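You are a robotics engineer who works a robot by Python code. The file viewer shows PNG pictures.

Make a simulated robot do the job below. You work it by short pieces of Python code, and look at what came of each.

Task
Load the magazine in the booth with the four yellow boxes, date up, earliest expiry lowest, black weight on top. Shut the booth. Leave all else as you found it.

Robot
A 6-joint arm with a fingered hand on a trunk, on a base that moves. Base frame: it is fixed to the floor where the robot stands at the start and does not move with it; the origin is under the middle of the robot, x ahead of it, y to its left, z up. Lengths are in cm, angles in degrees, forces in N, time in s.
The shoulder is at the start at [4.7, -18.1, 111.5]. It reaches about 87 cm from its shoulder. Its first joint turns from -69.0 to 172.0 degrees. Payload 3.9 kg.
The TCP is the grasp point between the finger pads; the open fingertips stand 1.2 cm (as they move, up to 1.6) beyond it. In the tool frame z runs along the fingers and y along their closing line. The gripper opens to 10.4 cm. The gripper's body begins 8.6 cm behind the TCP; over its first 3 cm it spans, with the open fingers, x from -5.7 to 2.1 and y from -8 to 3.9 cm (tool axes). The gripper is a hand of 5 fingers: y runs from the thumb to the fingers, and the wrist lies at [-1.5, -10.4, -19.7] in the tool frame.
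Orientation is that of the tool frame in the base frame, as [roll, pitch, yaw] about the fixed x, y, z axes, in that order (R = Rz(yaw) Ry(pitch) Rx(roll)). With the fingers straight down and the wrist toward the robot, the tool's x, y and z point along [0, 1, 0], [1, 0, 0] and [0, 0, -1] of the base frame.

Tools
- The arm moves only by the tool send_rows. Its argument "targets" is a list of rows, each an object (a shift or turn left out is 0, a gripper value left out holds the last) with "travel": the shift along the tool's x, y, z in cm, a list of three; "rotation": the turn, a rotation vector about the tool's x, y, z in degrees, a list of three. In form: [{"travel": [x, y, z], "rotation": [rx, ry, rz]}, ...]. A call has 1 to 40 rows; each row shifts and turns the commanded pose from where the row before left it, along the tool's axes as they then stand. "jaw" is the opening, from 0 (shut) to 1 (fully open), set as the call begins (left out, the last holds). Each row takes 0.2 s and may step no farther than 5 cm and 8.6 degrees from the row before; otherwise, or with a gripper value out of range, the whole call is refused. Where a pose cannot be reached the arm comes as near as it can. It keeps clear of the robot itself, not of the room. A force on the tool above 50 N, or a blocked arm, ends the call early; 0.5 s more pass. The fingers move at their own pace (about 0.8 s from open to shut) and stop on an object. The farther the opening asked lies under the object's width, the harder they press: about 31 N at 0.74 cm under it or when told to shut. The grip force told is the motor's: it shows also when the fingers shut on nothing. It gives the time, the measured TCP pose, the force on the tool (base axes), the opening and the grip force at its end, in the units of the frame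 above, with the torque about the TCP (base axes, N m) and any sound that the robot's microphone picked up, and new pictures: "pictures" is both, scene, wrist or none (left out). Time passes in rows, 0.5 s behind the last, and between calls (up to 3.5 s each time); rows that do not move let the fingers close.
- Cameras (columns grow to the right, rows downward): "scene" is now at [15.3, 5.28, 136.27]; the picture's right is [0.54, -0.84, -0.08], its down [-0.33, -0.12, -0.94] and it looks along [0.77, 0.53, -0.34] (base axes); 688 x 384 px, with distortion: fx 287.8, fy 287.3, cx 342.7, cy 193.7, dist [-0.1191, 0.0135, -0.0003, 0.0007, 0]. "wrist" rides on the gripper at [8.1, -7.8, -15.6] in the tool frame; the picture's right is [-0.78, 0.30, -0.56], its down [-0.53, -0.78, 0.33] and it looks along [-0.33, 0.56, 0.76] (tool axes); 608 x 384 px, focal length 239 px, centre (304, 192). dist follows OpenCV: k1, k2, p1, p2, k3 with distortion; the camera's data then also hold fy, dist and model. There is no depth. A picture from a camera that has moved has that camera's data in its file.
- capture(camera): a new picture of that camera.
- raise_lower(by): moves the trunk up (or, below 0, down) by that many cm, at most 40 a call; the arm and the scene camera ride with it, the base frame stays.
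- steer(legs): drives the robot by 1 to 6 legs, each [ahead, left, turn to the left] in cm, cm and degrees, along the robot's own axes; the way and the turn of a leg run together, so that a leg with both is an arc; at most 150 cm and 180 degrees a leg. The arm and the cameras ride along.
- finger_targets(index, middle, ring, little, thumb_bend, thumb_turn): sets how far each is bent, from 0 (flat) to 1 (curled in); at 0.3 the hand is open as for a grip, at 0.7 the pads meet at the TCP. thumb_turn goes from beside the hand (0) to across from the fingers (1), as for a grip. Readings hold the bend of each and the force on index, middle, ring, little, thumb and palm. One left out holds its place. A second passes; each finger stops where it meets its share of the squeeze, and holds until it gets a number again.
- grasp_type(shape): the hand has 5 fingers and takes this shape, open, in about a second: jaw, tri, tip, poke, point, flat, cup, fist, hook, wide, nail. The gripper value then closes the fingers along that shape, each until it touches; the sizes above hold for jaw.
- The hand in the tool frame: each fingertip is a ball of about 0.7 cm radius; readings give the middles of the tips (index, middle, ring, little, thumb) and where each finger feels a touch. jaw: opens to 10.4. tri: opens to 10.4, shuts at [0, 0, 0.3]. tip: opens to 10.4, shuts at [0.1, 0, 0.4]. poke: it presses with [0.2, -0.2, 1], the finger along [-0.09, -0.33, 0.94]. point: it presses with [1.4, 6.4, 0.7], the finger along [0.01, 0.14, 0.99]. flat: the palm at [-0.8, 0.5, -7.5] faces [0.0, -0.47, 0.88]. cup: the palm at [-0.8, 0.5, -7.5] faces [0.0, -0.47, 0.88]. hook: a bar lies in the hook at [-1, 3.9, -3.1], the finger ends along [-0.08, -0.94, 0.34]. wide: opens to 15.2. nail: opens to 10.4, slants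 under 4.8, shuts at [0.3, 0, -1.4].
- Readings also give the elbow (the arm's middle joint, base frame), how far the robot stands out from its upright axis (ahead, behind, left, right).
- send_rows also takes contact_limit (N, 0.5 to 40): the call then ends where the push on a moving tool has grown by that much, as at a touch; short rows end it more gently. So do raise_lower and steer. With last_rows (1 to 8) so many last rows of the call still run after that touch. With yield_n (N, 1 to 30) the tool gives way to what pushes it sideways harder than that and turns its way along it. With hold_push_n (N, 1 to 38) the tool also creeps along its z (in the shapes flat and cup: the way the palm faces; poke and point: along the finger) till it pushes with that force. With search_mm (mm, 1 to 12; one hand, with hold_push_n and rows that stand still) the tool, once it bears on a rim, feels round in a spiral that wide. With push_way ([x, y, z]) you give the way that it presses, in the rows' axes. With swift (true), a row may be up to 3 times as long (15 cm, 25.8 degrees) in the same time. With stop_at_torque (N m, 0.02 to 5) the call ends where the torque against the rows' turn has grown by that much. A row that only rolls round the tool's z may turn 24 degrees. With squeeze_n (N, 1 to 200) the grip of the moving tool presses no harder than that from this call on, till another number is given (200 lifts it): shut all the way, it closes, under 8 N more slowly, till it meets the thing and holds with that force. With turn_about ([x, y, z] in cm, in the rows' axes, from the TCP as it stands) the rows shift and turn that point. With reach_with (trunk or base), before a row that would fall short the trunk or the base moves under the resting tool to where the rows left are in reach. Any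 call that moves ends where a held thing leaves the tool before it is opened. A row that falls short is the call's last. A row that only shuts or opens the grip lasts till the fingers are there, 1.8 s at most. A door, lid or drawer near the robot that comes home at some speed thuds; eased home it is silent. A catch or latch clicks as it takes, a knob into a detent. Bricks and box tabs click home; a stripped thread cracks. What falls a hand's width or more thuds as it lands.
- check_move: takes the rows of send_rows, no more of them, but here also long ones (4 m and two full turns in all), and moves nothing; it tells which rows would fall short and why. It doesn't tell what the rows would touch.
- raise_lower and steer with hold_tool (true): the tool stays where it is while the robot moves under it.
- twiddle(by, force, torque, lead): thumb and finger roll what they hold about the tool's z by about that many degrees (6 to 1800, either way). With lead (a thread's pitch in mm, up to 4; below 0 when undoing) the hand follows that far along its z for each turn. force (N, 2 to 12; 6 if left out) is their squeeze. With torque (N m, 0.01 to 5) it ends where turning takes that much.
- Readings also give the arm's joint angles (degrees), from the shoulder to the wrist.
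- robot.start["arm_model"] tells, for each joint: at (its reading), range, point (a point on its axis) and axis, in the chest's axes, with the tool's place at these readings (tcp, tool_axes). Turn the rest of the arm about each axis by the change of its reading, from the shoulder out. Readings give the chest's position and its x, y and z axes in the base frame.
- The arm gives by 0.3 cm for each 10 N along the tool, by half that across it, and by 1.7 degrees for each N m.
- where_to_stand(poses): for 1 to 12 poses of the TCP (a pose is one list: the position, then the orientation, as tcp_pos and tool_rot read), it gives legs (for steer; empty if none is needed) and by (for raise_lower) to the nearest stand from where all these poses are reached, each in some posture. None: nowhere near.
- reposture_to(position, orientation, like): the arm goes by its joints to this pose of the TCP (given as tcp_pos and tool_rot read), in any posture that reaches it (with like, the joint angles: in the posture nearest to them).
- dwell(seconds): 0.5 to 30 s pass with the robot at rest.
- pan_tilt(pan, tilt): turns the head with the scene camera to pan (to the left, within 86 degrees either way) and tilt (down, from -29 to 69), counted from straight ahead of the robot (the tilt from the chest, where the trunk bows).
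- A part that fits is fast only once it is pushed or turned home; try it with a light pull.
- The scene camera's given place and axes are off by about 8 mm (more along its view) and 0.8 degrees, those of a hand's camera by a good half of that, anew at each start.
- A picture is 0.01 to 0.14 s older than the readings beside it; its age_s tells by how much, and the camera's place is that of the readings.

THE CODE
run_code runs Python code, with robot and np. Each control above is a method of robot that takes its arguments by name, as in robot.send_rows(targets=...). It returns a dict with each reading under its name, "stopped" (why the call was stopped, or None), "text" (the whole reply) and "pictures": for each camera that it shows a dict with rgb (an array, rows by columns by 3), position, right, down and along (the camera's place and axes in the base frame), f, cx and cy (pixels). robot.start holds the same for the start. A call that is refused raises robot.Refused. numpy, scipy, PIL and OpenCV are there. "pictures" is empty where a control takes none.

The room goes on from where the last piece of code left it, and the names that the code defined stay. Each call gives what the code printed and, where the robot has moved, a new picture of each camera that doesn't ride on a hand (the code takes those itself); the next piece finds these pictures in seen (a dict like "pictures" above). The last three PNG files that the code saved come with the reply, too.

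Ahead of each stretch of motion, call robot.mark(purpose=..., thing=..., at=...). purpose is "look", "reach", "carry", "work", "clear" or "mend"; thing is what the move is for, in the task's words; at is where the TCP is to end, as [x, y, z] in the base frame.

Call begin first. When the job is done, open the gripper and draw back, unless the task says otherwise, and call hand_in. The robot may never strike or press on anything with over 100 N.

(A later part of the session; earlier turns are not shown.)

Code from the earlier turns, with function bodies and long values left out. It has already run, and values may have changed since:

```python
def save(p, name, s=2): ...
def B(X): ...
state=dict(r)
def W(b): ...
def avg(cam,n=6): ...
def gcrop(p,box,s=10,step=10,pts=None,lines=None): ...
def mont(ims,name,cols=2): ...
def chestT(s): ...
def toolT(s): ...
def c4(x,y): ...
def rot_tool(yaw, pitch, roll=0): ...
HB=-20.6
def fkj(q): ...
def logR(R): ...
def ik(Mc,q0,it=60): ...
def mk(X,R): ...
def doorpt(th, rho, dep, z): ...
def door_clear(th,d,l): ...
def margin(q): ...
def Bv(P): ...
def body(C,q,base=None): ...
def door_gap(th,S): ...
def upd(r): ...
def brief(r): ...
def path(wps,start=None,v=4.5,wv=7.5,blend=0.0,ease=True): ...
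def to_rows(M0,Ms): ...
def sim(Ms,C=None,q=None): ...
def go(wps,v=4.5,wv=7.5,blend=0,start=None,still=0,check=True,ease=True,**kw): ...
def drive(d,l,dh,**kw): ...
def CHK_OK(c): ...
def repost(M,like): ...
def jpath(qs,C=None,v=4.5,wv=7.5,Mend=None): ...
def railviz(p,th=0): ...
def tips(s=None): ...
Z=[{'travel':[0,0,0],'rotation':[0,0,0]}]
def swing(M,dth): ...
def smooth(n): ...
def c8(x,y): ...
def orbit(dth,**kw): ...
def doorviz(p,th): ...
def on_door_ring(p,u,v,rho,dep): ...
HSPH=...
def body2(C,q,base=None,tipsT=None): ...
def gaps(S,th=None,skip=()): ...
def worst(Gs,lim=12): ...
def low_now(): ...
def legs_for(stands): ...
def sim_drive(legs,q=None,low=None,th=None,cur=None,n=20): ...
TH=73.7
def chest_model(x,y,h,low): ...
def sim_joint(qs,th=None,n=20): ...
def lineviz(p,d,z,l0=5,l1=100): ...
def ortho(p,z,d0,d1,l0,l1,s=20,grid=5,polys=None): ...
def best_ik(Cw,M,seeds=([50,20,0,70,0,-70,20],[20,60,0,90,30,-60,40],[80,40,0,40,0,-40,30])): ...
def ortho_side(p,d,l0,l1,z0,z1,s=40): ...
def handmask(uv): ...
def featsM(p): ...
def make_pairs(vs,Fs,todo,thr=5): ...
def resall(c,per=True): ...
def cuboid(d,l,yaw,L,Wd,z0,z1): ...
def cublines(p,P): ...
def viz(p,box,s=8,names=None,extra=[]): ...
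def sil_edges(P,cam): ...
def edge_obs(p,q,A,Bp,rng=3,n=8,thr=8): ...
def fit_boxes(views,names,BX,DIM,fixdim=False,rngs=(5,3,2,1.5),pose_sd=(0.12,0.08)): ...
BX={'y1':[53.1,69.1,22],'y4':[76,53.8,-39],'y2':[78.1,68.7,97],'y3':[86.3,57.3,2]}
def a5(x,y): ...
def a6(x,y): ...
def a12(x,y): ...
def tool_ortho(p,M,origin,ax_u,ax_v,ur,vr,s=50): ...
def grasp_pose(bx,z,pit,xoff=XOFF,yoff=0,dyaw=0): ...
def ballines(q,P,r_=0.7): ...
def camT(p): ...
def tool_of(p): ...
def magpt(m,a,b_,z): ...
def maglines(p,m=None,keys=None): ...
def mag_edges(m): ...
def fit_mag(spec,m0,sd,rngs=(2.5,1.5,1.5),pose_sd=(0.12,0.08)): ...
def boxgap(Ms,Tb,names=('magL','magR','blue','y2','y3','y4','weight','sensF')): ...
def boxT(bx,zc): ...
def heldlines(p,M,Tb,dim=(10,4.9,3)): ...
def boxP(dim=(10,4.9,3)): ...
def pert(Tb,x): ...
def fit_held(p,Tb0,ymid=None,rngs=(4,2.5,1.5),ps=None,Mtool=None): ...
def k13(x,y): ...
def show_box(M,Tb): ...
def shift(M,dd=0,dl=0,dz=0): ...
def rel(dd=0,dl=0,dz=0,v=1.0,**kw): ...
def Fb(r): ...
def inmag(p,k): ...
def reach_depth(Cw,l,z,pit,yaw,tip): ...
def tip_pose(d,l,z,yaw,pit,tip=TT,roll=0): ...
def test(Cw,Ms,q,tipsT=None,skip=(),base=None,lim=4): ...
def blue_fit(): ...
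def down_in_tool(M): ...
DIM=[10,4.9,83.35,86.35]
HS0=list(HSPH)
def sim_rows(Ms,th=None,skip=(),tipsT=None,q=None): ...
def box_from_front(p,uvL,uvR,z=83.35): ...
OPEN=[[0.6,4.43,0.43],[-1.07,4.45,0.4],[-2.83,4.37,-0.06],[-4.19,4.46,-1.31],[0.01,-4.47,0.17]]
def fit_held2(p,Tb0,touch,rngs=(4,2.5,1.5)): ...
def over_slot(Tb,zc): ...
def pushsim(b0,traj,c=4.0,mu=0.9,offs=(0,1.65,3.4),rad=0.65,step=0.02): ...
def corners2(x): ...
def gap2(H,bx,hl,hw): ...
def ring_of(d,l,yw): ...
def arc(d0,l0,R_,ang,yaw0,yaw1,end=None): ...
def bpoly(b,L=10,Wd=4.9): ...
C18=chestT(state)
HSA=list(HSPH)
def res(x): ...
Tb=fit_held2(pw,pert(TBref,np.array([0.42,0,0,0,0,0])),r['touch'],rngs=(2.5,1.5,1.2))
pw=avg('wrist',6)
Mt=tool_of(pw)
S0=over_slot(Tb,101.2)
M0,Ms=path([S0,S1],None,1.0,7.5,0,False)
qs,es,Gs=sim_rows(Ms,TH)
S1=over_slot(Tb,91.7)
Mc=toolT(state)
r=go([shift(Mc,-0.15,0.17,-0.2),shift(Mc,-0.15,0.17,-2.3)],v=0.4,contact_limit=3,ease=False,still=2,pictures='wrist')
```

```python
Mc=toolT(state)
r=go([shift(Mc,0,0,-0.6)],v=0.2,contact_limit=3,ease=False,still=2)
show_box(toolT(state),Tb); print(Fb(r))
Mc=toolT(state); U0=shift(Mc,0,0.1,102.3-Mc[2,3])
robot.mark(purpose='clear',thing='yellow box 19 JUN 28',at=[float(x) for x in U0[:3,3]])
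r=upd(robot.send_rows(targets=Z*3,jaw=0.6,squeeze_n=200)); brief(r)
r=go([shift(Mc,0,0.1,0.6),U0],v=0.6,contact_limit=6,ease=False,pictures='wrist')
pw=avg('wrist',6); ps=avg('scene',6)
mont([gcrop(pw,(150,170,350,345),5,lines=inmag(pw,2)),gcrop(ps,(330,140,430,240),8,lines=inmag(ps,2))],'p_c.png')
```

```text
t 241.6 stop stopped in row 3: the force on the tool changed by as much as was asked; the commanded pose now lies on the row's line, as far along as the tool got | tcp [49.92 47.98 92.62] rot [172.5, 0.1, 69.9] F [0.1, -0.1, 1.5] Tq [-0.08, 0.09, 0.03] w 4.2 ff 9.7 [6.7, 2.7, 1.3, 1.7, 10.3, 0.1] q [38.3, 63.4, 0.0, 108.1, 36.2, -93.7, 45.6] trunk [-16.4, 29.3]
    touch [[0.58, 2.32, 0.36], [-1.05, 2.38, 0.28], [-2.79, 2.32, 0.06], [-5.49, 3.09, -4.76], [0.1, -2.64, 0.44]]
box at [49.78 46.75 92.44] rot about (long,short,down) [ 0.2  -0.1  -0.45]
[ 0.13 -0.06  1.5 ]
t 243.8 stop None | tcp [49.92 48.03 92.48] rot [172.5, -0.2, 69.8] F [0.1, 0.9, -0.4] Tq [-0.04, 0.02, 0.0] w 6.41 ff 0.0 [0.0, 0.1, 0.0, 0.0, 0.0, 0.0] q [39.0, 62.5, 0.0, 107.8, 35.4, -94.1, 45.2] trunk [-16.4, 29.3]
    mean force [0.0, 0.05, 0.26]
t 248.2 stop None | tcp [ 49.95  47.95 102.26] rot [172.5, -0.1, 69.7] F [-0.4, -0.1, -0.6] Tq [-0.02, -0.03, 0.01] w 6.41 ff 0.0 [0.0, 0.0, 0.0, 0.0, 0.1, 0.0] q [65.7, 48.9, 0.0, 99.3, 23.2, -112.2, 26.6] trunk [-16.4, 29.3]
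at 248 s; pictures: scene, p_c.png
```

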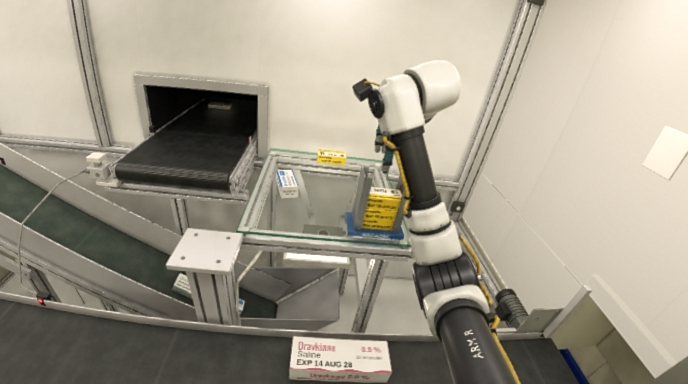

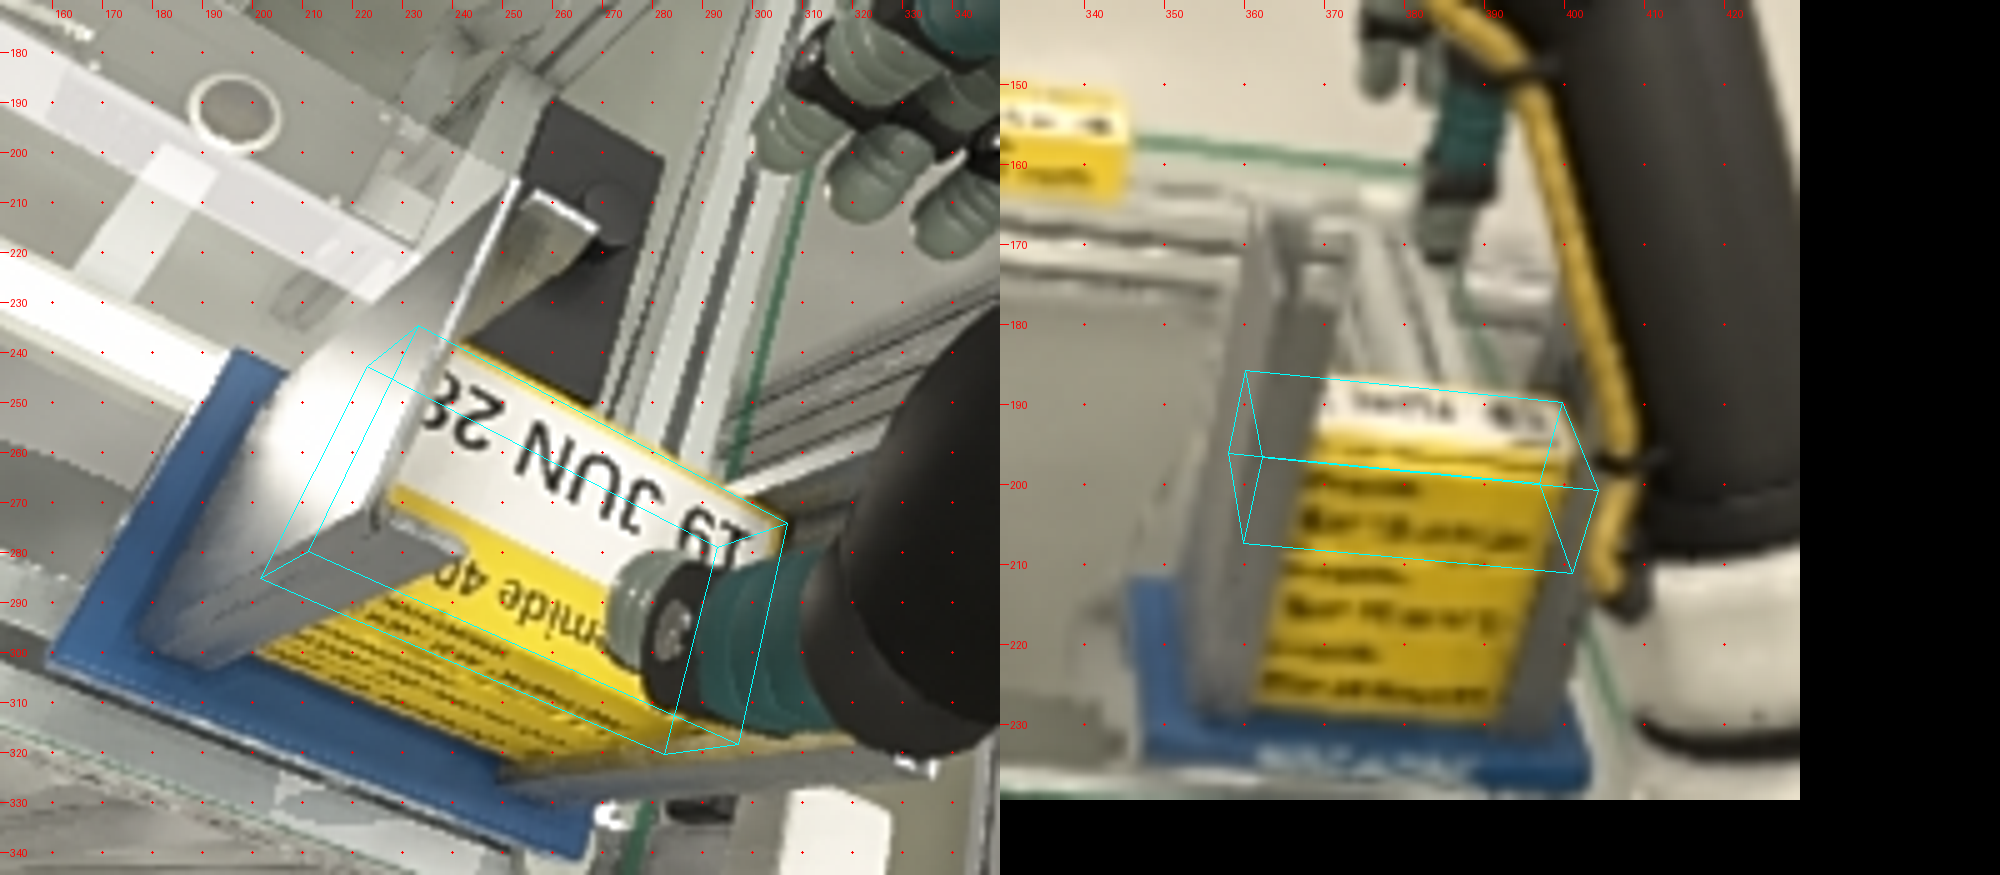

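```python
HSPH[:]=HSA
def tipsF(b):
    m=np.array([[0,-1,10.6,-1.9],[0.15,-1.02,8.49,-0.27],[0.3,-1.15,5.89,0.31]])
    f=lambda k: np.polyval(np.polyfit(m[:,0],m[:,k],2),b)
    M_=np.array([f(1),f(2),f(3)]); return M_,np.array([M_+[1.9,-0.56,-0.5],M_,M_+[-2,-0.45,-0.68],[-5.21,7.33,-3.41],[9.59,0.61,-6.78]])
bx_,by_,bh_=state['robot x, y, heading']; dC=chestT(state)@np.linalg.inv(chest_model(bx_,by_,bh_,low_now()))
print('base',np.round(B([bx_,by_,0]),1),bh_-HB,low_now(),'dC',np.round(dC[:3,3],1),np.round(np.degrees(logR(dC[:3,:3])),2))
def chest_at(d,l,dh,low):
    X=W([d,l,0]); return chest_model(X[0],X[1],HB+dh,low)
def maxreach(Cw,l,yw,pit,b,q4min=10):
    m,tt=tipsF(b); q=np.array([100,20,0,35,-10,-55,20.]); best=None
    for d in np.arange(78,90,0.25):
        M=tip_pose(d,l,86.5,yw,pit,m); q,e=ik(np.linalg.inv(Cw)@M,q)
        if e>0.05 or q[3]<q4min: break
        best=(d,q.copy(),M)
    if best is None: return None
    G=gaps(body2(Cw,best[1],None,tt),TH,('y3',)); return best[0],np.round(best[1]),{k:v for k,v in G.items() if v[0]<3 and v[1]!='tip'}
b0=B([bx_,by_,0])
for (d,l,dh) in [(b0[0],b0[1],bh_-HB),(b0[0],b0[1],50)]:
  for low in (18,22.3):
    for yw in (-5,0,5):
      for pit,b in ((22,0.15),(28,0.1)):
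        print(round(dh),low,yw,pit,b,maxreach(chest_at(d,l,dh,low),58.5,yw,pit,b))
```

```text
base [-25.5  57.2   0. ] 39.2 6.100000000000001 dC [ 1.5  1.  -1.6] [ 0.53 -0.9  -0.07]
39 18 -5 22 0.15 (np.float64(82.5), array([111.,  25.,   0.,  17., -20., -48.,  26.]), {'blue': (2.5, 'hand')})
39 18 -5 28 0.1 (np.float64(84.25), array([107.,  26.,   0.,  16., -25., -39.,  31.]), {'table': (1.6, 'fore'), 'blue': (0.0, 'wrist')})
39 18 0 22 0.15 (np.float64(83.0), array([112.,  27.,   0.,  16., -13., -46.,  17.]), {'magL': (2.6, 'wrist')})
39 18 0 28 0.1 (np.float64(84.75), array([108.,  27.,   0.,  16., -16., -37.,  21.]), {'table': (2.2, 'fore'), 'magL': (2.7, 'wrist'), 'blue': (1.2, 'wrist')})
39 18 5 22 0.15 (np.float64(83.25), array([113.,  29.,   0.,  15.,  -6., -45.,   8.]), {'magL': (1.4, 'wrist')})
39 18 5 28 0.1 (np.float64(85.0), array([109.,  29.,   0.,  16.,  -6., -36.,   9.]), {'magL': (1.5, 'wrist')})
39 22.3 -5 22 0.15 (np.float64(83.25), array([124.,  26.,   0.,  10., -23., -49.,  23.]), {'blue': (2.5, 'hand')})
39 22.3 -5 28 0.1 (np.float64(85.25), array([120.,  26.,   0.,  11., -26., -41.,  28.]), {'table': (1.0, 'elbow'), 'blue': (0.1, 'wrist')})
39 22.3 0 22 0.15 (np.float64(83.5), array([122.,  28.,   0.,  16., -14., -51.,  14.]), {'magL': (2.9, 'wrist')})
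39 22.3 0 28 0.1 (np.float64(85.5), array([117.,  28.,   0.,  18., -14., -43.,  16.]), {'table': (0.4, 'elbow'), 'blue': (1.5, 'wrist')})
39 22.3 5 22 0.15 (np.float64(83.75), array([125.,  29.,   0.,  13.,  -8., -49.,   5.]), {'magL': (1.8, 'wrist')})
39 22.3 5 28 0.1 (np.float64(85.75), array([119.,  30.,   0.,  16.,  -6., -41.,   6.]), {'table': (0.8, 'elbow'), 'magL': (2.2, 'wrist'), 'blue': (2.8, 'cam')})
50 18 -5 22 0.15 (np.float64(84.0), array([111.,  40.,   0.,  16., -16., -47.,  21.]), {'blue': (2.5, 'hand')})
50 18 -5 28 0.1 (np.float64(85.75), array([107.,  40.,   0.,  16., -19., -38.,  27.]), {'table': (1.4, 'elbow'), 'blue': (0.2, 'wrist')})
50 18 0 22 0.15 (np.float64(84.25), array([110.,  42.,   0.,  19.,  -7., -47.,  12.]), {})
50 18 0 28 0.1 (np.float64(86.0), array([105.,  42.,   0.,  19.,  -7., -38.,  15.]), {'table': (1.2, 'elbow'), 'blue': (1.5, 'wrist')})
50 18 5 22 0.15 (np.float64(84.5), array([116.,  43.,   0.,  11.,  -3., -43.,   2.]), {'magL': (2.4, 'wrist')})
50 18 5 28 0.1 (np.float64(86.25), array([110.,  44.,   0.,  14.,   0., -35.,   4.]), {'magL': (2.6, 'wrist'), 'blue': (2.8, 'cam')})
50 22.3 -5 22 0.15 (np.float64(84.25), array([122.,  40.,   0.,  16., -17., -51.,  17.]), {'table': (1.6, 'elbow'), 'blue': (2.5, 'hand')})
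50 22.3 -5 28 0.1 (np.float64(86.25), array([117.,  41.,   0.,  17., -18., -43.,  21.]), {'table': (-0.5, 'elbow'), 'blue': (0.7, 'wrist')})
50 22.3 0 22 0.15 (np.float64(84.5), array([122.,  42.,   0.,  17., -10., -51.,   9.]), {'table': (1.7, 'elbow')})
50 22.3 0 28 0.1 (np.float64(86.5), array([116.,  43.,   0.,  20.,  -8., -43.,  11.]), {'table': (-0.6, 'elbow'), 'blue': (1.9, 'wrist')})
50 22.3 5 22 0.15 (np.float64(84.5), array([123.,  44.,   0.,  18.,  -3., -52.,   0.]), {'table': (2.0, 'elbow'), 'magL': (2.4, 'wrist')})
50 22.3 5 28 0.1 (np.float64(86.75), array([123.,  44.,   0.,  11.,  -3., -39.,   1.]), {'table': (1.1, 'elbow'), 'blue': (2.7, 'cam')})
at 248 s; pictures: none, as the robot has not moved
```

```python
C14=np.eye(4); C14[:3,:3]=np.array([[0.8858, 0.2981, -0.3557], [-0.3178, 0.9481, 0.0031], [0.3382, 0.1103, 0.9346]]).T; C14[:3,3]=[83.98, 38.69, 96.39]
Cm=chest_model(77.26,37.04,18.6,13.9); print('model err at 14',np.round(C14[:3,3]-Cm[:3,3],2),np.round(np.degrees(logR(Cm[:3,:3].T@C14[:3,:3])),2))
Cm=chest_model(77.26,37.04,18.6,17.9); print('model err at 18',np.round(C18[:3,3]-Cm[:3,3],2),np.round(np.degrees(logR(Cm[:3,:3].T@C18[:3,:3])),2))
d18=C18@np.linalg.inv(Cm)
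ch=lambda low: d18@chest_model(77.26,37.04,18.6,low)
for low in (16,17,18,20):
  for yw,pit,b in ((-2,28,0.1),(-2,30,0.08),(0,30,0.08),(-3,32,0.08)):
    print(low,yw,pit,b,maxreach(ch(low),57.0,yw,pit,b))
# how deep may the grasp be
HSPH[:]=HS0
for low in (14,16,18):
  for d in (61,63,65,67):
    out=[]
    for yw in (0,-10,-20):
        qs,es,w_=test(ch(low),[grasp_pose([d,59,yw],z,8,xoff=1.5) for z in (90.5,85.1)],np.array([80,25,0,70,-10,-95,30.]),OPEN,('y3','table'),None,2)
        out.append((yw,round(max(es),1),round(qs[0][3]),{k:v[0] for k,v in w_.items()}))
    print(low,d,out)
HSPH[:]=HSA
```

```text
model err at 14 [ 0.14  0.07 -0.09] [ 0.19 -0.5   0.  ]
model err at 18 [ 0.41  0.21 -0.12] [ 0.21 -0.02  0.02]
16 -2 28 0.1 (np.float64(84.5), array([103.,  28.,   0.,  18., -17., -36.,  24.]), {'table': (2.3, 'fore'), 'magL': (2.1, 'wrist'), 'blue': (1.2, 'wrist')})
16 -2 30 0.08 (np.float64(85.0), array([103.,  28.,   0.,  15., -20., -32.,  27.]), {'table': (1.5, 'fore'), 'magL': (2.2, 'wrist'), 'blue': (0.0, 'wrist')})
16 0 30 0.08 (np.float64(85.25), array([105.,  29.,   0.,  11., -18., -29.,  23.]), {'table': (2.0, 'hand'), 'magL': (1.7, 'wrist'), 'blue': (0.7, 'wrist')})
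16 -3 32 0.08 (np.float64(85.0), array([100.,  28.,   0.,  17., -24., -31.,  32.]), {'table': (0.3, 'fore'), 'magL': (2.4, 'wrist'), 'blue': (-1.0, 'wrist')})
17 -2 28 0.1 (np.float64(85.0), array([109.,  28.,   0.,  11., -20., -34.,  25.]), {'magL': (2.5, 'wrist'), 'blue': (1.1, 'wrist')})
17 -2 30 0.08 (np.float64(85.25), array([104.,  28.,   0.,  17., -19., -34.,  26.]), {'table': (1.0, 'fore'), 'magL': (2.4, 'wrist'), 'blue': (0.0, 'wrist')})
17 0 30 0.08 (np.float64(85.5), array([106.,  29.,   0.,  14., -16., -32.,  21.]), {'table': (1.7, 'fore'), 'magL': (1.9, 'wrist'), 'blue': (0.8, 'wrist')})
17 -3 32 0.08 (np.float64(85.5), array([105.,  28.,   0.,  12., -26., -29.,  32.]), {'table': (0.5, 'fore'), 'magL': (2.8, 'wrist'), 'blue': (-1.2, 'wrist')})
18 -2 28 0.1 (np.float64(85.25), array([111.,  28.,   0.,  11., -20., -35.,  24.]), {'magL': (2.6, 'wrist'), 'blue': (1.1, 'wrist')})
18 -2 30 0.08 (np.float64(85.5), array([106.,  28.,   0.,  18., -18., -35.,  24.]), {'table': (0.7, 'fore'), 'magL': (2.6, 'wrist'), 'blue': (0.1, 'wrist')})
18 0 30 0.08 (np.float64(85.75), array([108.,  29.,   0.,  15., -15., -33.,  20.]), {'table': (1.3, 'fore'), 'magL': (2.1, 'wrist'), 'blue': (0.8, 'wrist')})
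18 -3 32 0.08 (np.float64(85.75), array([107.,  28.,   0.,  14., -24., -31.,  30.]), {'table': (0.1, 'fore'), 'magL': (2.9, 'wrist'), 'blue': (-1.2, 'wrist')})
20 -2 28 0.1 (np.float64(85.5), array([112.,  29.,   0.,  17., -16., -40.,  20.]), {'table': (1.0, 'elbow'), 'magL': (2.8, 'wrist'), 'blue': (1.4, 'wrist')})
20 -2 30 0.08 (np.float64(86.0), array([111.,  29.,   0.,  17., -18., -37.,  22.]), {'table': (0.3, 'fore'), 'magL': (2.9, 'wrist'), 'blue': (0.2, 'wrist')})
20 0 30 0.08 (np.float64(86.25), array([113.,  29.,   0.,  14., -15., -35.,  18.]), {'table': (0.9, 'elbow'), 'magL': (2.5, 'wrist'), 'blue': (0.9, 'wrist')})
20 -3 32 0.08 (np.float64(86.25), array([111.,  28.,   0.,  15., -22., -33.,  27.]), {'table': (-0.4, 'fore'), 'blue': (-1.1, 'wrist')})
14 61 [(0, np.float64(0.0), 68, {}), (-10, np.float64(0.0), 64, {}), (-20, np.float64(0.0), 58, {})]
14 63 [(0, np.float64(0.0), 61, {}), (-10, np.float64(0.0), 56, {}), (-20, np.float64(0.0), 49, {})]
14 65 [(0, np.float64(0.0), 51, {}), (-10, np.float64(0.0), 46, {}), (-20, np.float64(0.0), 38, {})]
14 67 [(0, np.float64(0.0), 40, {}), (-10, np.float64(0.0), 33, {}), (-20, np.float64(0.0), 19, {})]
16 61 [(0, np.float64(0.0), 68, {}), (-10, np.float64(0.0), 64, {}), (-20, np.float64(0.0), 58, {})]
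16 63 [(0, np.float64(0.0), 61, {}), (-10, np.float64(0.0), 56, {}), (-20, np.float64(0.0), 49, {})]
16 65 [(0, np.float64(0.0), 51, {}), (-10, np.float64(0.0), 46, {}), (-20, np.float64(0.0), 38, {})]
16 67 [(0, np.float64(0.0), 40, {}), (-10, np.float64(0.0), 33, {}), (-20, np.float64(0.0), 21, {})]
18 61 [(0, np.float64(0.0), 68, {}), (-10, np.float64(0.0), 63, {}), (-20, np.float64(0.0), 57, {})]
18 63 [(0, np.float64(0.0), 60, {}), (-10, np.float64(0.0), 55, {}), (-20, np.float64(0.0), 49, {})]
18 65 [(0, np.float64(0.0), 51, {}), (-10, np.float64(0.0), 46, {}), (-20, np.float64(0.0), 38, {})]
18 67 [(0, np.float64(0.0), 39, {}), (-10, np.float64(0.0), 33, {}), (-20, np.float64(0.0), 21, {})]
at 248 s; pictures: none, as the robot has not moved
```

```python
m10,tt10=tipsF(0.1); qn=np.array(state['joint angles'])
Mc=toolT(state)
V1=mk(W([52,53,104]),rot_tool(HB-1,12)); V2=mk(W([64,59.5,102]),rot_tool(HB-3,24))
HSPH[:]=HS0
M0,Ms=path([V1,V2],None,3.0,7.5,2.0,False); qs,es,Gs=sim_rows(Ms,TH); print('out',len(Ms),round(max(es),2),worst(Gs,4),np.round(qs[-1]))
q=qs[-1]
for low in (9,12,15,17):
    qs,es,w_=test(ch(low),[shift(V2,0,0,-(low-6.2))],q,OPEN,(),None,4); q=qs[-1]; print(low,round(es[0],2),w_,np.round(q))
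HSPH[:]=HSA
V3=shift(V2,0,0,-10.8)
P0_=tip_pose(84.4,57.3,88.4,-1,27,m10); P1_=tip_pose(84.4,57.3,86.3,-1,27,m10); P2_=tip_pose(76,58,86.3,-5,23,m10); P3_=tip_pose(62.5,58.8,86.3,-11,16,m10)
M0,Ms=path([P0_,P1_,P2_,P3_],V3,2.0,7.5,0,False); qs,es=sim(Ms,ch(17),q)
for M,q_,e in zip(Ms,qs,es):
    G=gaps(body2(ch(17),q_,None,tt10),TH,('y3',)); print(np.round(Bv(M[:3,:3]@m10+M[:3,3])[0],1),np.round(q_),round(e,2),{k:v for k,v in G.items() if v[0]<2.5 and v[1]!='tip'})
```

```text
out 7 0.0 {'magL': (1.6, 'tip', 0)} [ 81.  24.   0.  61. -13. -74.  21.]
9 0.0 {} [ 83.  26.   0.  67. -11. -78.  20.]
12 0.0 {} [ 85.  27.   0.  71. -10. -81.  20.]
15 0.0 {'magL': (3.2, 'hand', 0)} [ 87.  28.   0.  74.  -9. -83.  19.]
17 0.0 {'magL': (2.6, 'hand', 0)} [ 88.  29.   0.  76.  -8. -85.  19.]
[73.8 58.  94.6] [ 89.  29.   0.  72.  -7. -81.  19.] 0.0 {'magL': (2.0, 'hand')}
[75.4 57.9 93.7] [ 89.  29.   0.  67.  -7. -76.  19.] 0.0 {'magL': (1.7, 'hand')}
[77.1 57.8 92.7] [ 90.  29.   0.  62.  -7. -72.  19.] 0.0 {'magL': (1.4, 'wrist')}
[78.7 57.7 91.7] [ 92.  29.   0.  57.  -8. -67.  19.] 0.0 {'magL': (1.0, 'wrist')}
[80.4 57.6 90.8] [ 94.  29.   0.  50.  -8. -61.  19.] 0.0 {'table': (2.3, 'elbow'), 'magL': (0.8, 'wrist')}
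[82.  57.5 89.8] [ 97.  29.   0.  41.  -9. -55.  19.] 0.01 {'table': (2.1, 'elbow'), 'magL': (1.0, 'wrist')}
[83.7 57.3 88.8] [102.  28.   0.  30. -12. -47.  19.] 0.0 {'table': (2.4, 'elbow'), 'magL': (1.6, 'wrist')}
[84.4 57.3 87.3] [104.  28.   0.  22. -14. -42.  20.] 0.0 {'magL': (2.0, 'wrist')}
[83.5 57.4 86.3] [ 98.  29.   0.  32. -11. -47.  20.] 0.01 {'table': (0.9, 'fore'), 'magL': (1.7, 'wrist'), 'blue': (2.1, 'wrist')}
[81.6 57.5 86.3] [ 92.  29.   0.  44. -10. -55.  22.] 0.0 {'table': (0.3, 'fore'), 'magL': (1.4, 'wrist')}
[79.7 57.7 86.3] [ 88.  29.   0.  53.  -9. -61.  23.] 0.0 {'table': (0.3, 'fore'), 'magL': (1.6, 'wrist')}
[77.8 57.9 86.3] [ 85.  29.   0.  60.  -9. -67.  24.] 0.0 {'table': (0.4, 'fore'), 'magL': (2.1, 'wrist')}
[75.9 58.  86.3] [ 82.  28.   0.  67.  -9. -72.  26.] 0.0 {'table': (0.9, 'fore')}
[74.  58.1 86.3] [ 80.  28.   0.  72. -10. -77.  27.] 0.0 {'table': (1.7, 'fore')}
[72.1 58.2 86.3] [ 78.  28.   0.  77. -10. -82.  27.] 0.0 {'belt box': (1.9, 'upper')}
[70.2 58.3 86.3] [ 76.  27.   0.  82. -11. -86.  28.] 0.0 {'belt box': (1.1, 'upper')}
[68.3 58.5 86.3] [ 75.  27.   0.  86. -11. -91.  29.] 0.0 {'belt box': (0.5, 'upper')}
[66.4 58.6 86.3] [ 74.  26.   0.  90. -12. -95.  29.] 0.0 {'belt box': (-0.1, 'upper')}
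[64.4 58.7 86.3] [ 73.  25.   0.  93. -13. -99.  29.] 0.0 {'conveyor': (2.4, 'upper'), 'belt box': (-0.6, 'upper')}
[62.5 58.8 86.3] [  73.   24.    0.   97.  -15. -103.   29.] 0.0 {'conveyor': (2.0, 'upper'), 'belt box': (-1.0, 'upper')}
at 248 s; pictures: none, as the robot has not moved
```

```python
def dragplan(low,d0=84.4,l0=57.4,p0=27):
    P0_=tip_pose(d0,l0,88.4,-1,p0,m10); P1_=tip_pose(d0,l0,86.3,-1,p0,m10)
    Ps=[tip_pose(82,l0+0.3,86.3,-2,23,m10),tip_pose(78,58.2,86.3,-4,18.5,m10),tip_pose(71,58.7,86.3,-7,13,m10),tip_pose(62.5,59,86.3,-11,10,m10)]
    return P0_,P1_,Ps
V2=mk(W([64,60.5,102]),rot_tool(HB-3,22))
for low in (16.5,):
    V3=shift(V2,0,0,-(low-6.2)); P0_,P1_,Ps=dragplan(low)
    M0,Ms=path([tip_pose(81,58.5,90.5,-2,23,m10),P0_,P1_]+Ps,V3,1.6,7.5,0,False); qs,es=sim(Ms,ch(low),q)
    for M,q_,e in zip(Ms,qs,es):
        G=gaps(body2(ch(low),q_,None,tt10),TH,('y3',)); print(np.round(Bv(M[:3,:3]@m10+M[:3,3])[0],1),np.round(q_),round(e,2),{k:v for k,v in G.items() if v[0]<2.5 and v[1]!='tip'})
```

```text
[73.6 59.  95. ] [ 91.  27.   0.  69.  -9. -82.  19.] 0.0 {}
[74.9 58.9 94.2] [ 91.  27.   0.  65.  -9. -79.  19.] 0.0 {}
[76.2 58.8 93.4] [ 92.  27.   0.  61.  -9. -75.  19.] 0.0 {}
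[77.5 58.7 92.6] [ 94.  27.   0.  57.  -9. -72.  19.] 0.0 {}
[78.8 58.6 91.9] [ 95.  27.   0.  52. -10. -68.  19.] 0.0 {'magL': (2.4, 'wrist')}
[80.1 58.6 91.1] [ 97.  27.   0.  46. -10. -63.  19.] 0.0 {'magL': (2.1, 'wrist')}
[81.3 58.4 90.3] [ 99.  27.   0.  39. -11. -58.  19.] 0.0 {'magL': (2.0, 'wrist')}
[82.4 58.  89.6] [101.  28.   0.  34. -11. -53.  19.] 0.01 {'magL': (1.9, 'wrist')}
[83.6 57.7 88.9] [103.  28.   0.  27. -13. -47.  19.] 0.01 {'magL': (2.0, 'wrist')}
[84.4 57.4 88. ] [106.  28.   0.  19. -15. -40.  20.] 0.01 {'magL': (2.1, 'wrist')}
[84.4 57.4 86.5] [103.  28.   0.  20. -14. -39.  21.] 0.02 {'magL': (2.1, 'wrist'), 'blue': (1.9, 'wrist')}
[83.2 57.5 86.3] [ 98.  28.   0.  31. -11. -48.  20.] 0.02 {'table': (1.8, 'fore'), 'magL': (1.8, 'wrist')}
[81.9 57.7 86.3] [ 96.  28.   0.  38. -10. -55.  20.] 0.01 {'table': (1.8, 'fore'), 'magL': (1.7, 'wrist')}
[80.5 57.9 86.3] [ 93.  28.   0.  45.  -9. -61.  21.] 0.0 {'table': (1.9, 'fore'), 'magL': (1.7, 'wrist')}
[79.1 58.1 86.3] [ 91.  28.   0.  50.  -9. -66.  22.] 0.0 {'table': (2.1, 'fore'), 'magL': (2.0, 'wrist')}
[77.6 58.2 86.3] [ 89.  27.   0.  55.  -9. -71.  22.] 0.0 {'magL': (2.4, 'wrist')}
[76.2 58.3 86.3] [ 88.  27.   0.  60.  -8. -76.  23.] 0.0 {}
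[74.7 58.4 86.3] [ 86.  27.   0.  64.  -8. -80.  24.] 0.0 {}
[73.2 58.5 86.3] [ 85.  27.   0.  68.  -8. -84.  24.] 0.0 {}
[71.7 58.6 86.3] [ 84.  27.   0.  72.  -8. -88.  25.] 0.0 {}
[70.2 58.7 86.3] [ 82.  26.   0.  75.  -9. -92.  25.] 0.0 {}
[68.7 58.8 86.3] [ 81.  26.   0.  79.  -9. -95.  26.] 0.0 {}
[67.1 58.8 86.3] [ 80.  25.   0.  83. -10. -98.  27.] 0.0 {}
[65.6 58.9 86.3] [  79.   25.    0.   86.  -11. -102.   27.] 0.0 {}
[64.  58.9 86.3] [  78.   24.    0.   89.  -11. -105.   28.] 0.0 {'belt box': (2.1, 'upper')}
[62.5 59.  86.3] [  77.   23.    0.   92.  -13. -108.   28.] 0.0 {'belt box': (1.6, 'upper')}
at 248 s; pictures: none, as the robot has not moved
```

```python
P0_,P1_,Ps=dragplan(16.5)
robot.mark(purpose='reach',thing='yellow box 07 JAN 29',at=[float(x) for x in P1_[:3,3]])
r=go([V1,V2],v=3.0,blend=2.0)
r=upd(robot.raise_lower(by=-(16.5-low_now()))); brief(r)
r=upd(robot.finger_targets(index=0.1,middle=0.1,ring=0.1,little=0.05,thumb_bend=0.6,thumb_turn=0)); brief(r)
print(np.round(state['fingertips'],2),state['bend'],low_now())
pw=avg('wrist',6); save(pw,'q_w.png',2)
m10=np.array(state['fingertips'][1]); tt10=np.array(state['fingertips'])
for d0 in (84.4,84.8,85.2):
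    P0_,P1_,Ps=dragplan(16.5,d0)
    M0,Ms=path([tip_pose(81,58.5,90.5,-2,23,m10),P0_,P1_],None,1.6,7.5,0,False); c=robot.check_move(targets=to_rows(M0,Ms)); qs,es=sim(Ms); print(d0,c['text'][:150],np.round(qs[-2:]),np.round(max(es),2))
```

```text
t 250.3 stop None | tcp [ 63.99  60.66 102.2 ] rot [157.9, 0.4, 66.5] F [-0.3, 0.5, 0.1] Tq [0.01, -0.03, -0.02] w 6.44 ff 0.0 [0.0, 0.0, 0.0, 0.0, 0.0, 0.0] q [83.7, 22.5, 0.0, 59.0, -14.4, -75.9, 20.5] trunk [-16.4, 29.3]
t 252.2 stop None | tcp [64.05 60.72 91.99] rot [157.5, 0.2, 66.4] F [-0.4, -0.8, -0.2] Tq [-0.01, -0.03, 0.01] w 6.44 ff 0.0 [0.1, 0.0, 0.0, 0.1, 0.1, 0.0] q [90.6, 25.9, 0.0, 72.6, -10.4, -85.6, 18.4] trunk [-6.0, 39.7]
t 253.4 stop None | tcp [64.15 60.61 91.76] rot [157.7, 0.2, 66.4] F [0.3, 0.0, 0.4] Tq [0.0, 0.0, 0.01] w 9.82 ff 0.0 [0.0, 0.0, 0.0, 0.0, 0.0, 0.1] q [90.5, 25.8, 0.0, 72.4, -10.4, -85.4, 18.4] trunk [-6.0, 39.7]
    mean force [0.2, 0.26, -0.09]
[[ 0.9   8.47 -1.26]
 [-1.04  8.48 -0.52]
 [-3.03  8.27 -1.19]
 [-4.76  6.08 -2.13]
 [ 4.38 -2.38 -0.3 ]] [0.1, 0.14, 0.13, 0.24, 0.45, 0.72] 16.5
84.4 would fall short: row 10 (row 10: the arm is stretched; short by 1.1 cm and 1.0 degrees; another posture of the arm reaches the last pose; with reach_ [[114.  28.   0.   3. -21. -31.  24.]
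 [111.  28.   0.   5. -21. -31.  25.]] 0.51
84.8 would fall short: row 10, 11 (row 10: the arm is stretched; short by 0.7 cm and 1.0 degrees; the last pose is in reach with the trunk moved by -5.0 cm [[108.  28.   0.  13. -16. -36.  20.]
 [107.  28.   0.  13. -16. -35.  21.]] 5.21
85.2 would fall short: row 10, 11 (row 10: the arm is stretched; short by 1.3 cm and 1.0 degrees; the last pose is in reach with the trunk moved by -5.0 cm [[104.  28.   0.  22. -12. -40.  18.]
 [102.  28.   0.  22. -12. -39.  19.]] 3.87
at 253 s; pictures: scene, q_w.png
```

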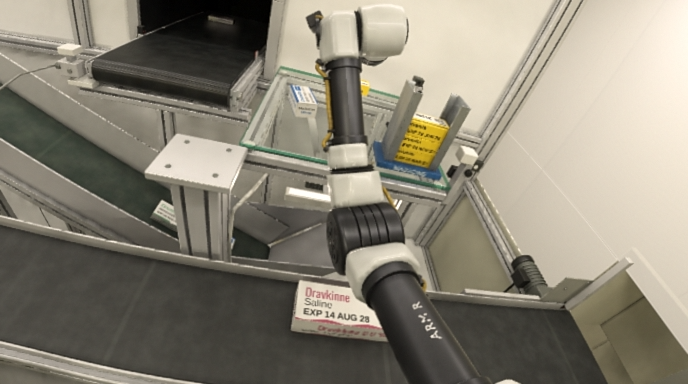

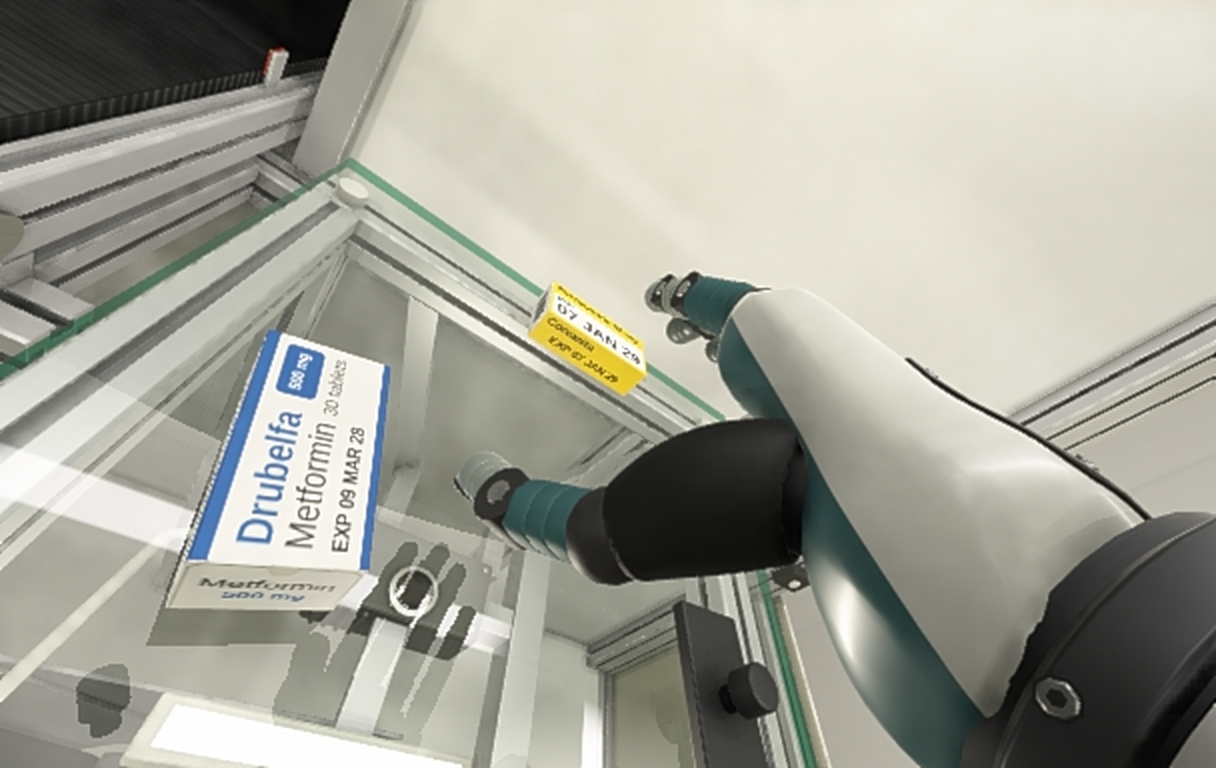

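```python
c=robot.capture(camera='wrist'); print({k:v for k,v in c.items() if k not in('pictures',)})
save(c['pictures']['wrist'],'q_w2.png',1)
c=robot.check_move(targets=Z); print(c['text'])
```

```text
{'stopped': None, 'text': 'taken', 'taken': ''}
every row is in reach
fingertips at the last pose, as now bent (base frame): [[169.4, 6.6, 96.2], [169.0, 4.6, 95.5], [167.7, 3.1, 96.0], [164.8, 2.5, 96.0], [161.9, 13.7, 91.2]]
at 253 s; pictures: scene, q_w2.png
```

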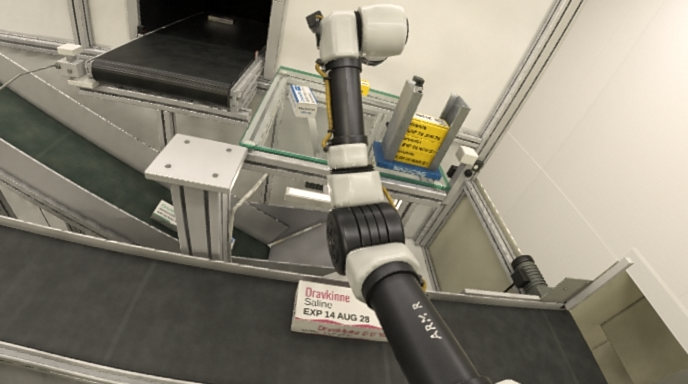

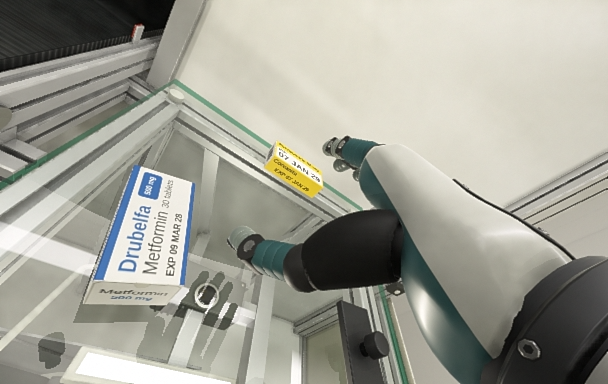

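```python
m10=tipsF(0.1)[0]
I0=tip_pose(81,58.5,90.5,-2,24,m10)
r=go([I0],v=2.5,still=1)
print(np.round(state['fingertips'],2),state['bend'])
pw=avg('wrist',6); save(pw,'r_w.png',2)
```

```text
t 255.3 stop None | tcp [72.8  59.91 86.2 ] rot [156.2, 0.0, 67.4] F [-0.7, 0.6, 0.4] Tq [0.02, -0.02, 0.02] w 11.21 ff 0.1 [0.0, 0.1, 0.0, 0.0, 0.0, 0.0] q [97.5, 26.8, 0.0, 43.0, -11.2, -60.2, 19.2] trunk [-6.0, 39.7]
[[ 0.9   8.47 -1.26]
 [-1.09  9.2  -0.8 ]
 [-3.01  8.63 -1.28]
 [-5.2   7.39 -3.42]
 [ 9.46  0.44 -6.21]] [0.1, 0.1, 0.1, 0.02, 0.37, 0.12]
at 255 s; pictures: scene, r_w.png
```

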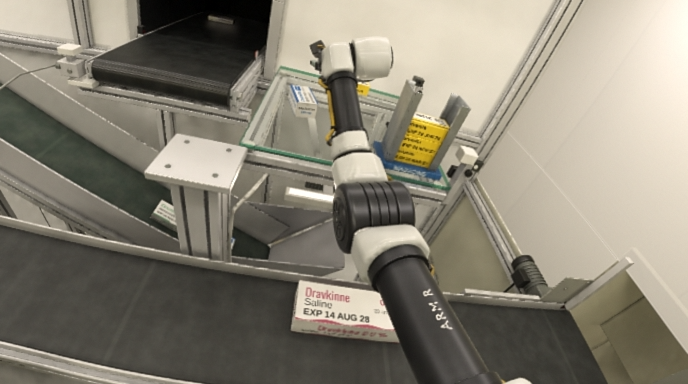

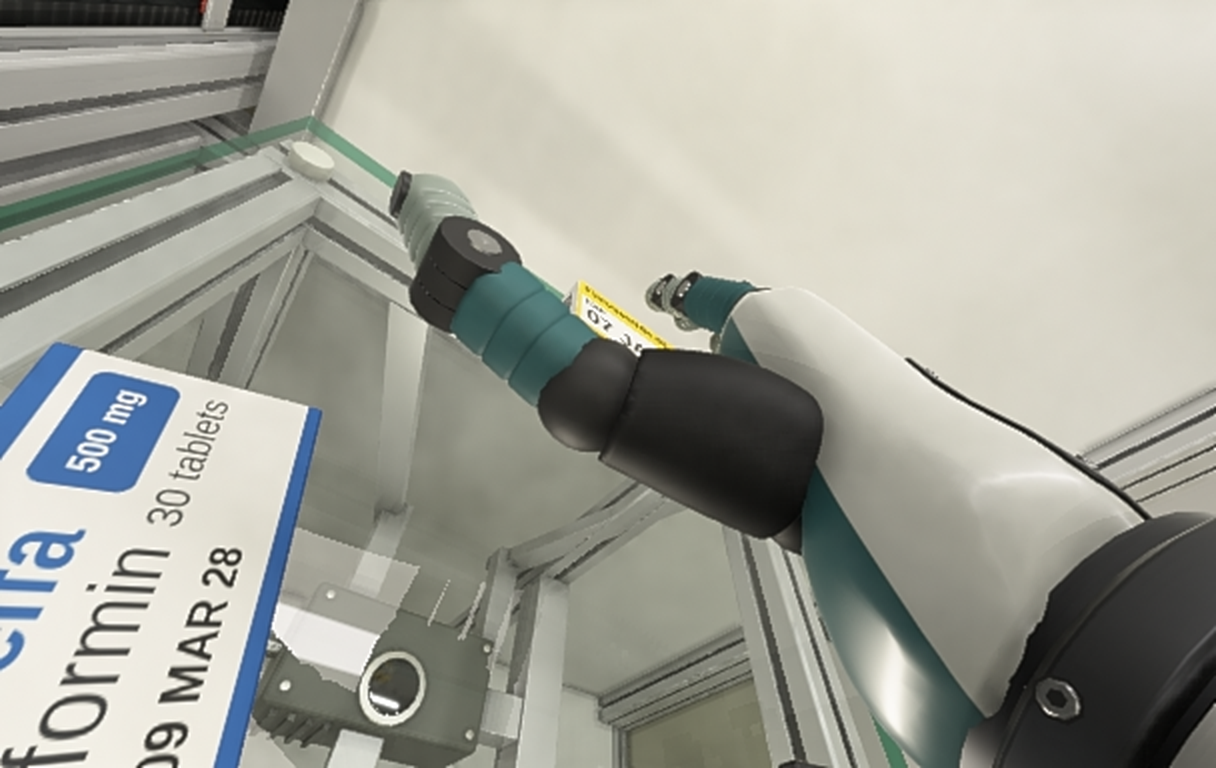

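```python
m10=np.array(state['fingertips'][1]); tt10=np.array(state['fingertips']); print(np.round(Bv(tips()),2))
for p0 in (27,28.5):
  for d0 in (84.2,84.5,84.8):
    P0_=tip_pose(d0,57.4,88.0,0,p0,m10); P1_=tip_pose(d0,57.4,86.0,0,p0,m10)
    M0,Ms=path([P0_,P1_],None,1.0,7.5,0,False); c=robot.check_move(targets=to_rows(M0,Ms)); qs,es=sim(Ms)
    G=gaps(body2(chestT(state),qs[-1],None,tt10),TH,('y3',))
    print(p0,d0,c['text'][:110].replace('\n',' '),np.round(qs[-3:,3]),np.round(max(es),2),{k:v for k,v in G.items() if v[0]<2.5 and v[1]!='tip'})
gcrop(pw,(260,110,380,200),9,lines=cublines(pw,cuboid(*BX['y3'],*DIM))).save('r_c.png')
```

```text
[[80.07 60.56 90.77]
 [80.85 58.54 90.64]
 [80.07 56.65 90.85]
 [78.   54.53 92.31]
 [71.03 69.44 92.06]]
27 84.2 every row is in reach fingertips at the last pose, as now bent (base frame): [[179.8, 0.7, 86.0], [179.9, -1.4 [22. 23. 24.] 0.02 {'table': (1.7, 'fore'), 'magL': (1.8, 'wrist'), 'blue': (1.7, 'wrist')}
27 84.5 every row is in reach fingertips at the last pose, as now bent (base frame): [[180.1, 0.6, 86.1], [180.2, -1.6 [16. 17. 18.] 0.01 {'magL': (2.0, 'wrist'), 'blue': (1.6, 'wrist')}
27 84.8 would fall short: row 6 (row 6: the arm is stretched; short by 0.4 cm and 0.0 degrees; another posture of the  [8. 8. 8.] 0.14 {'magL': (2.1, 'wrist'), 'blue': (1.4, 'wrist')}
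28.5 84.2 every row is in reach fingertips at the last pose, as now bent (base frame): [[179.8, 0.7, 86.0], [179.9, -1.4 [26. 26. 26.] 0.01 {'table': (0.8, 'fore'), 'magL': (1.6, 'wrist'), 'blue': (1.1, 'wrist')}
28.5 84.5 every row is in reach fingertips at the last pose, as now bent (base frame): [[180.1, 0.6, 86.0], [180.2, -1.5 [21. 21. 22.] 0.01 {'table': (1.3, 'fore'), 'magL': (1.8, 'wrist'), 'blue': (1.0, 'wrist')}
28.5 84.8 every row is in reach fingertips at the last pose, as now bent (base frame): [[180.4, 0.5, 86.0], [180.5, -1.7 [13. 14. 15.] 0.01 {'magL': (2.1, 'wrist'), 'blue': (0.9, 'wrist')}
at 255 s; pictures: scene, r_c.png
```

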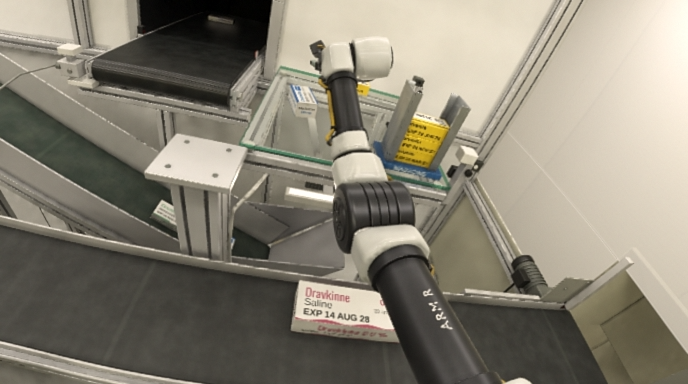

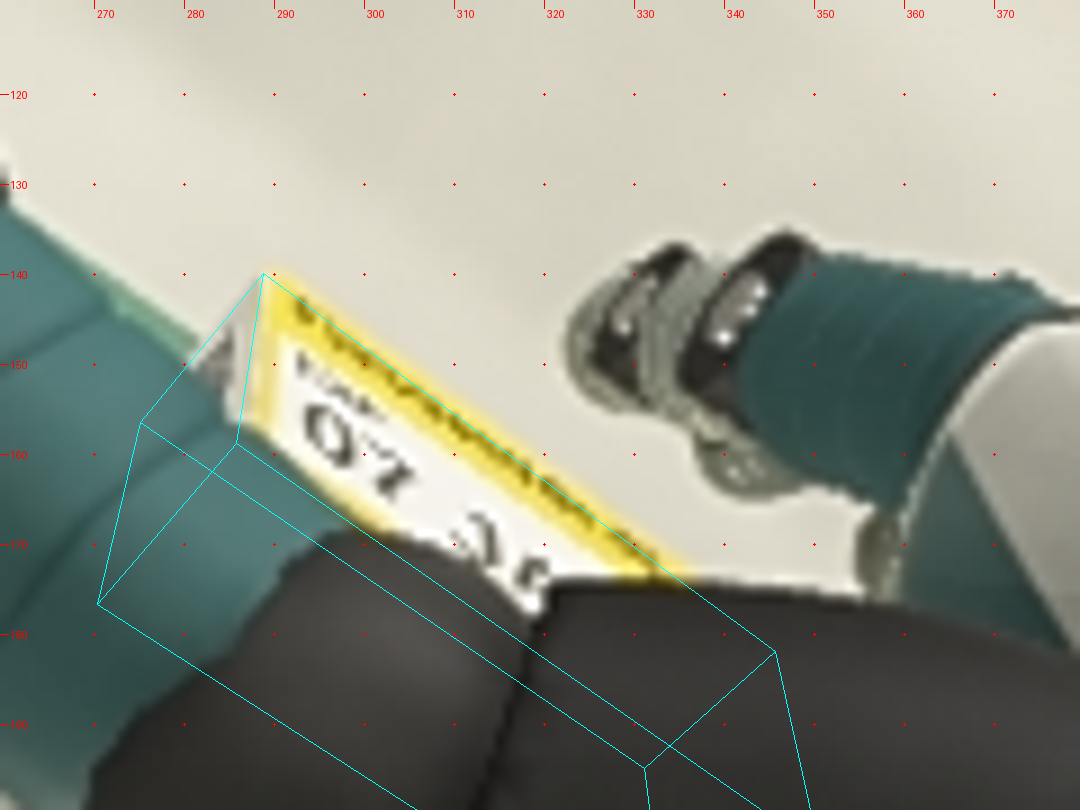

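```python
P0_=tip_pose(84.55,57.4,88.0,0,27.5,m10); P1_=tip_pose(84.55,57.4,86.2,0,27.5,m10)
r=go([tip_pose(83.6,57.6,88.8,-0.5,26.8,m10),P0_],v=1.5,blend=0.5)
r=go([P1_],v=0.25,start=state['cmd'],contact_limit=3,ease=False,pictures='wrist')
print(np.round(Bv(tips()),2)); Mt=toolT(state)
print([None if t is None else np.round(Bv(Mt[:3,:3]@np.array(t)+Mt[:3,3]),2) for t in (r.get('touch') or [])])
save(r['pictures']['wrist'],'s_w.png',2)
```

```text
t 256.9 stop None | tcp [77.07 58.45 83.03] rot [152.2, 0.0, 69.8] F [-0.5, 0.0, -0.9] Tq [-0.02, -0.01, 0.0] w 11.48 ff 0.0 [0.1, 0.1, 0.0, 0.0, 0.0, 0.0] q [106.1, 27.9, 0.0, 17.5, -14.1, -37.9, 18.9] trunk [-6.0, 39.7]
t 259.0 stop None | tcp [77.02 58.49 81.18] rot [152.0, -0.1, 69.7] F [-0.8, -0.5, 1.8] Tq [-0.04, -0.15, -0.02] w 11.47 ff 0.9 [0.4, 1.6, 0.0, 0.0, 0.1, 0.0] q [104.1, 28.0, 0.0, 17.5, -14.2, -36.0, 20.1] trunk [-6.0, 39.7]
    touch [[0.95, 8.33, -0.73], [-1.07, 9.19, -0.31], None, None, None]
[[84.02 59.43 86.32]
 [84.77 57.48 86.29]
 [84.05 55.51 86.36]
 [81.97 53.31 87.66]
 [74.26 68.09 87.49]]
[array([[84.03, 59.47, 85.74]]), array([[84.99, 57.46, 85.77]]), None, None, None]
at 259 s; pictures: scene, s_w.png
```

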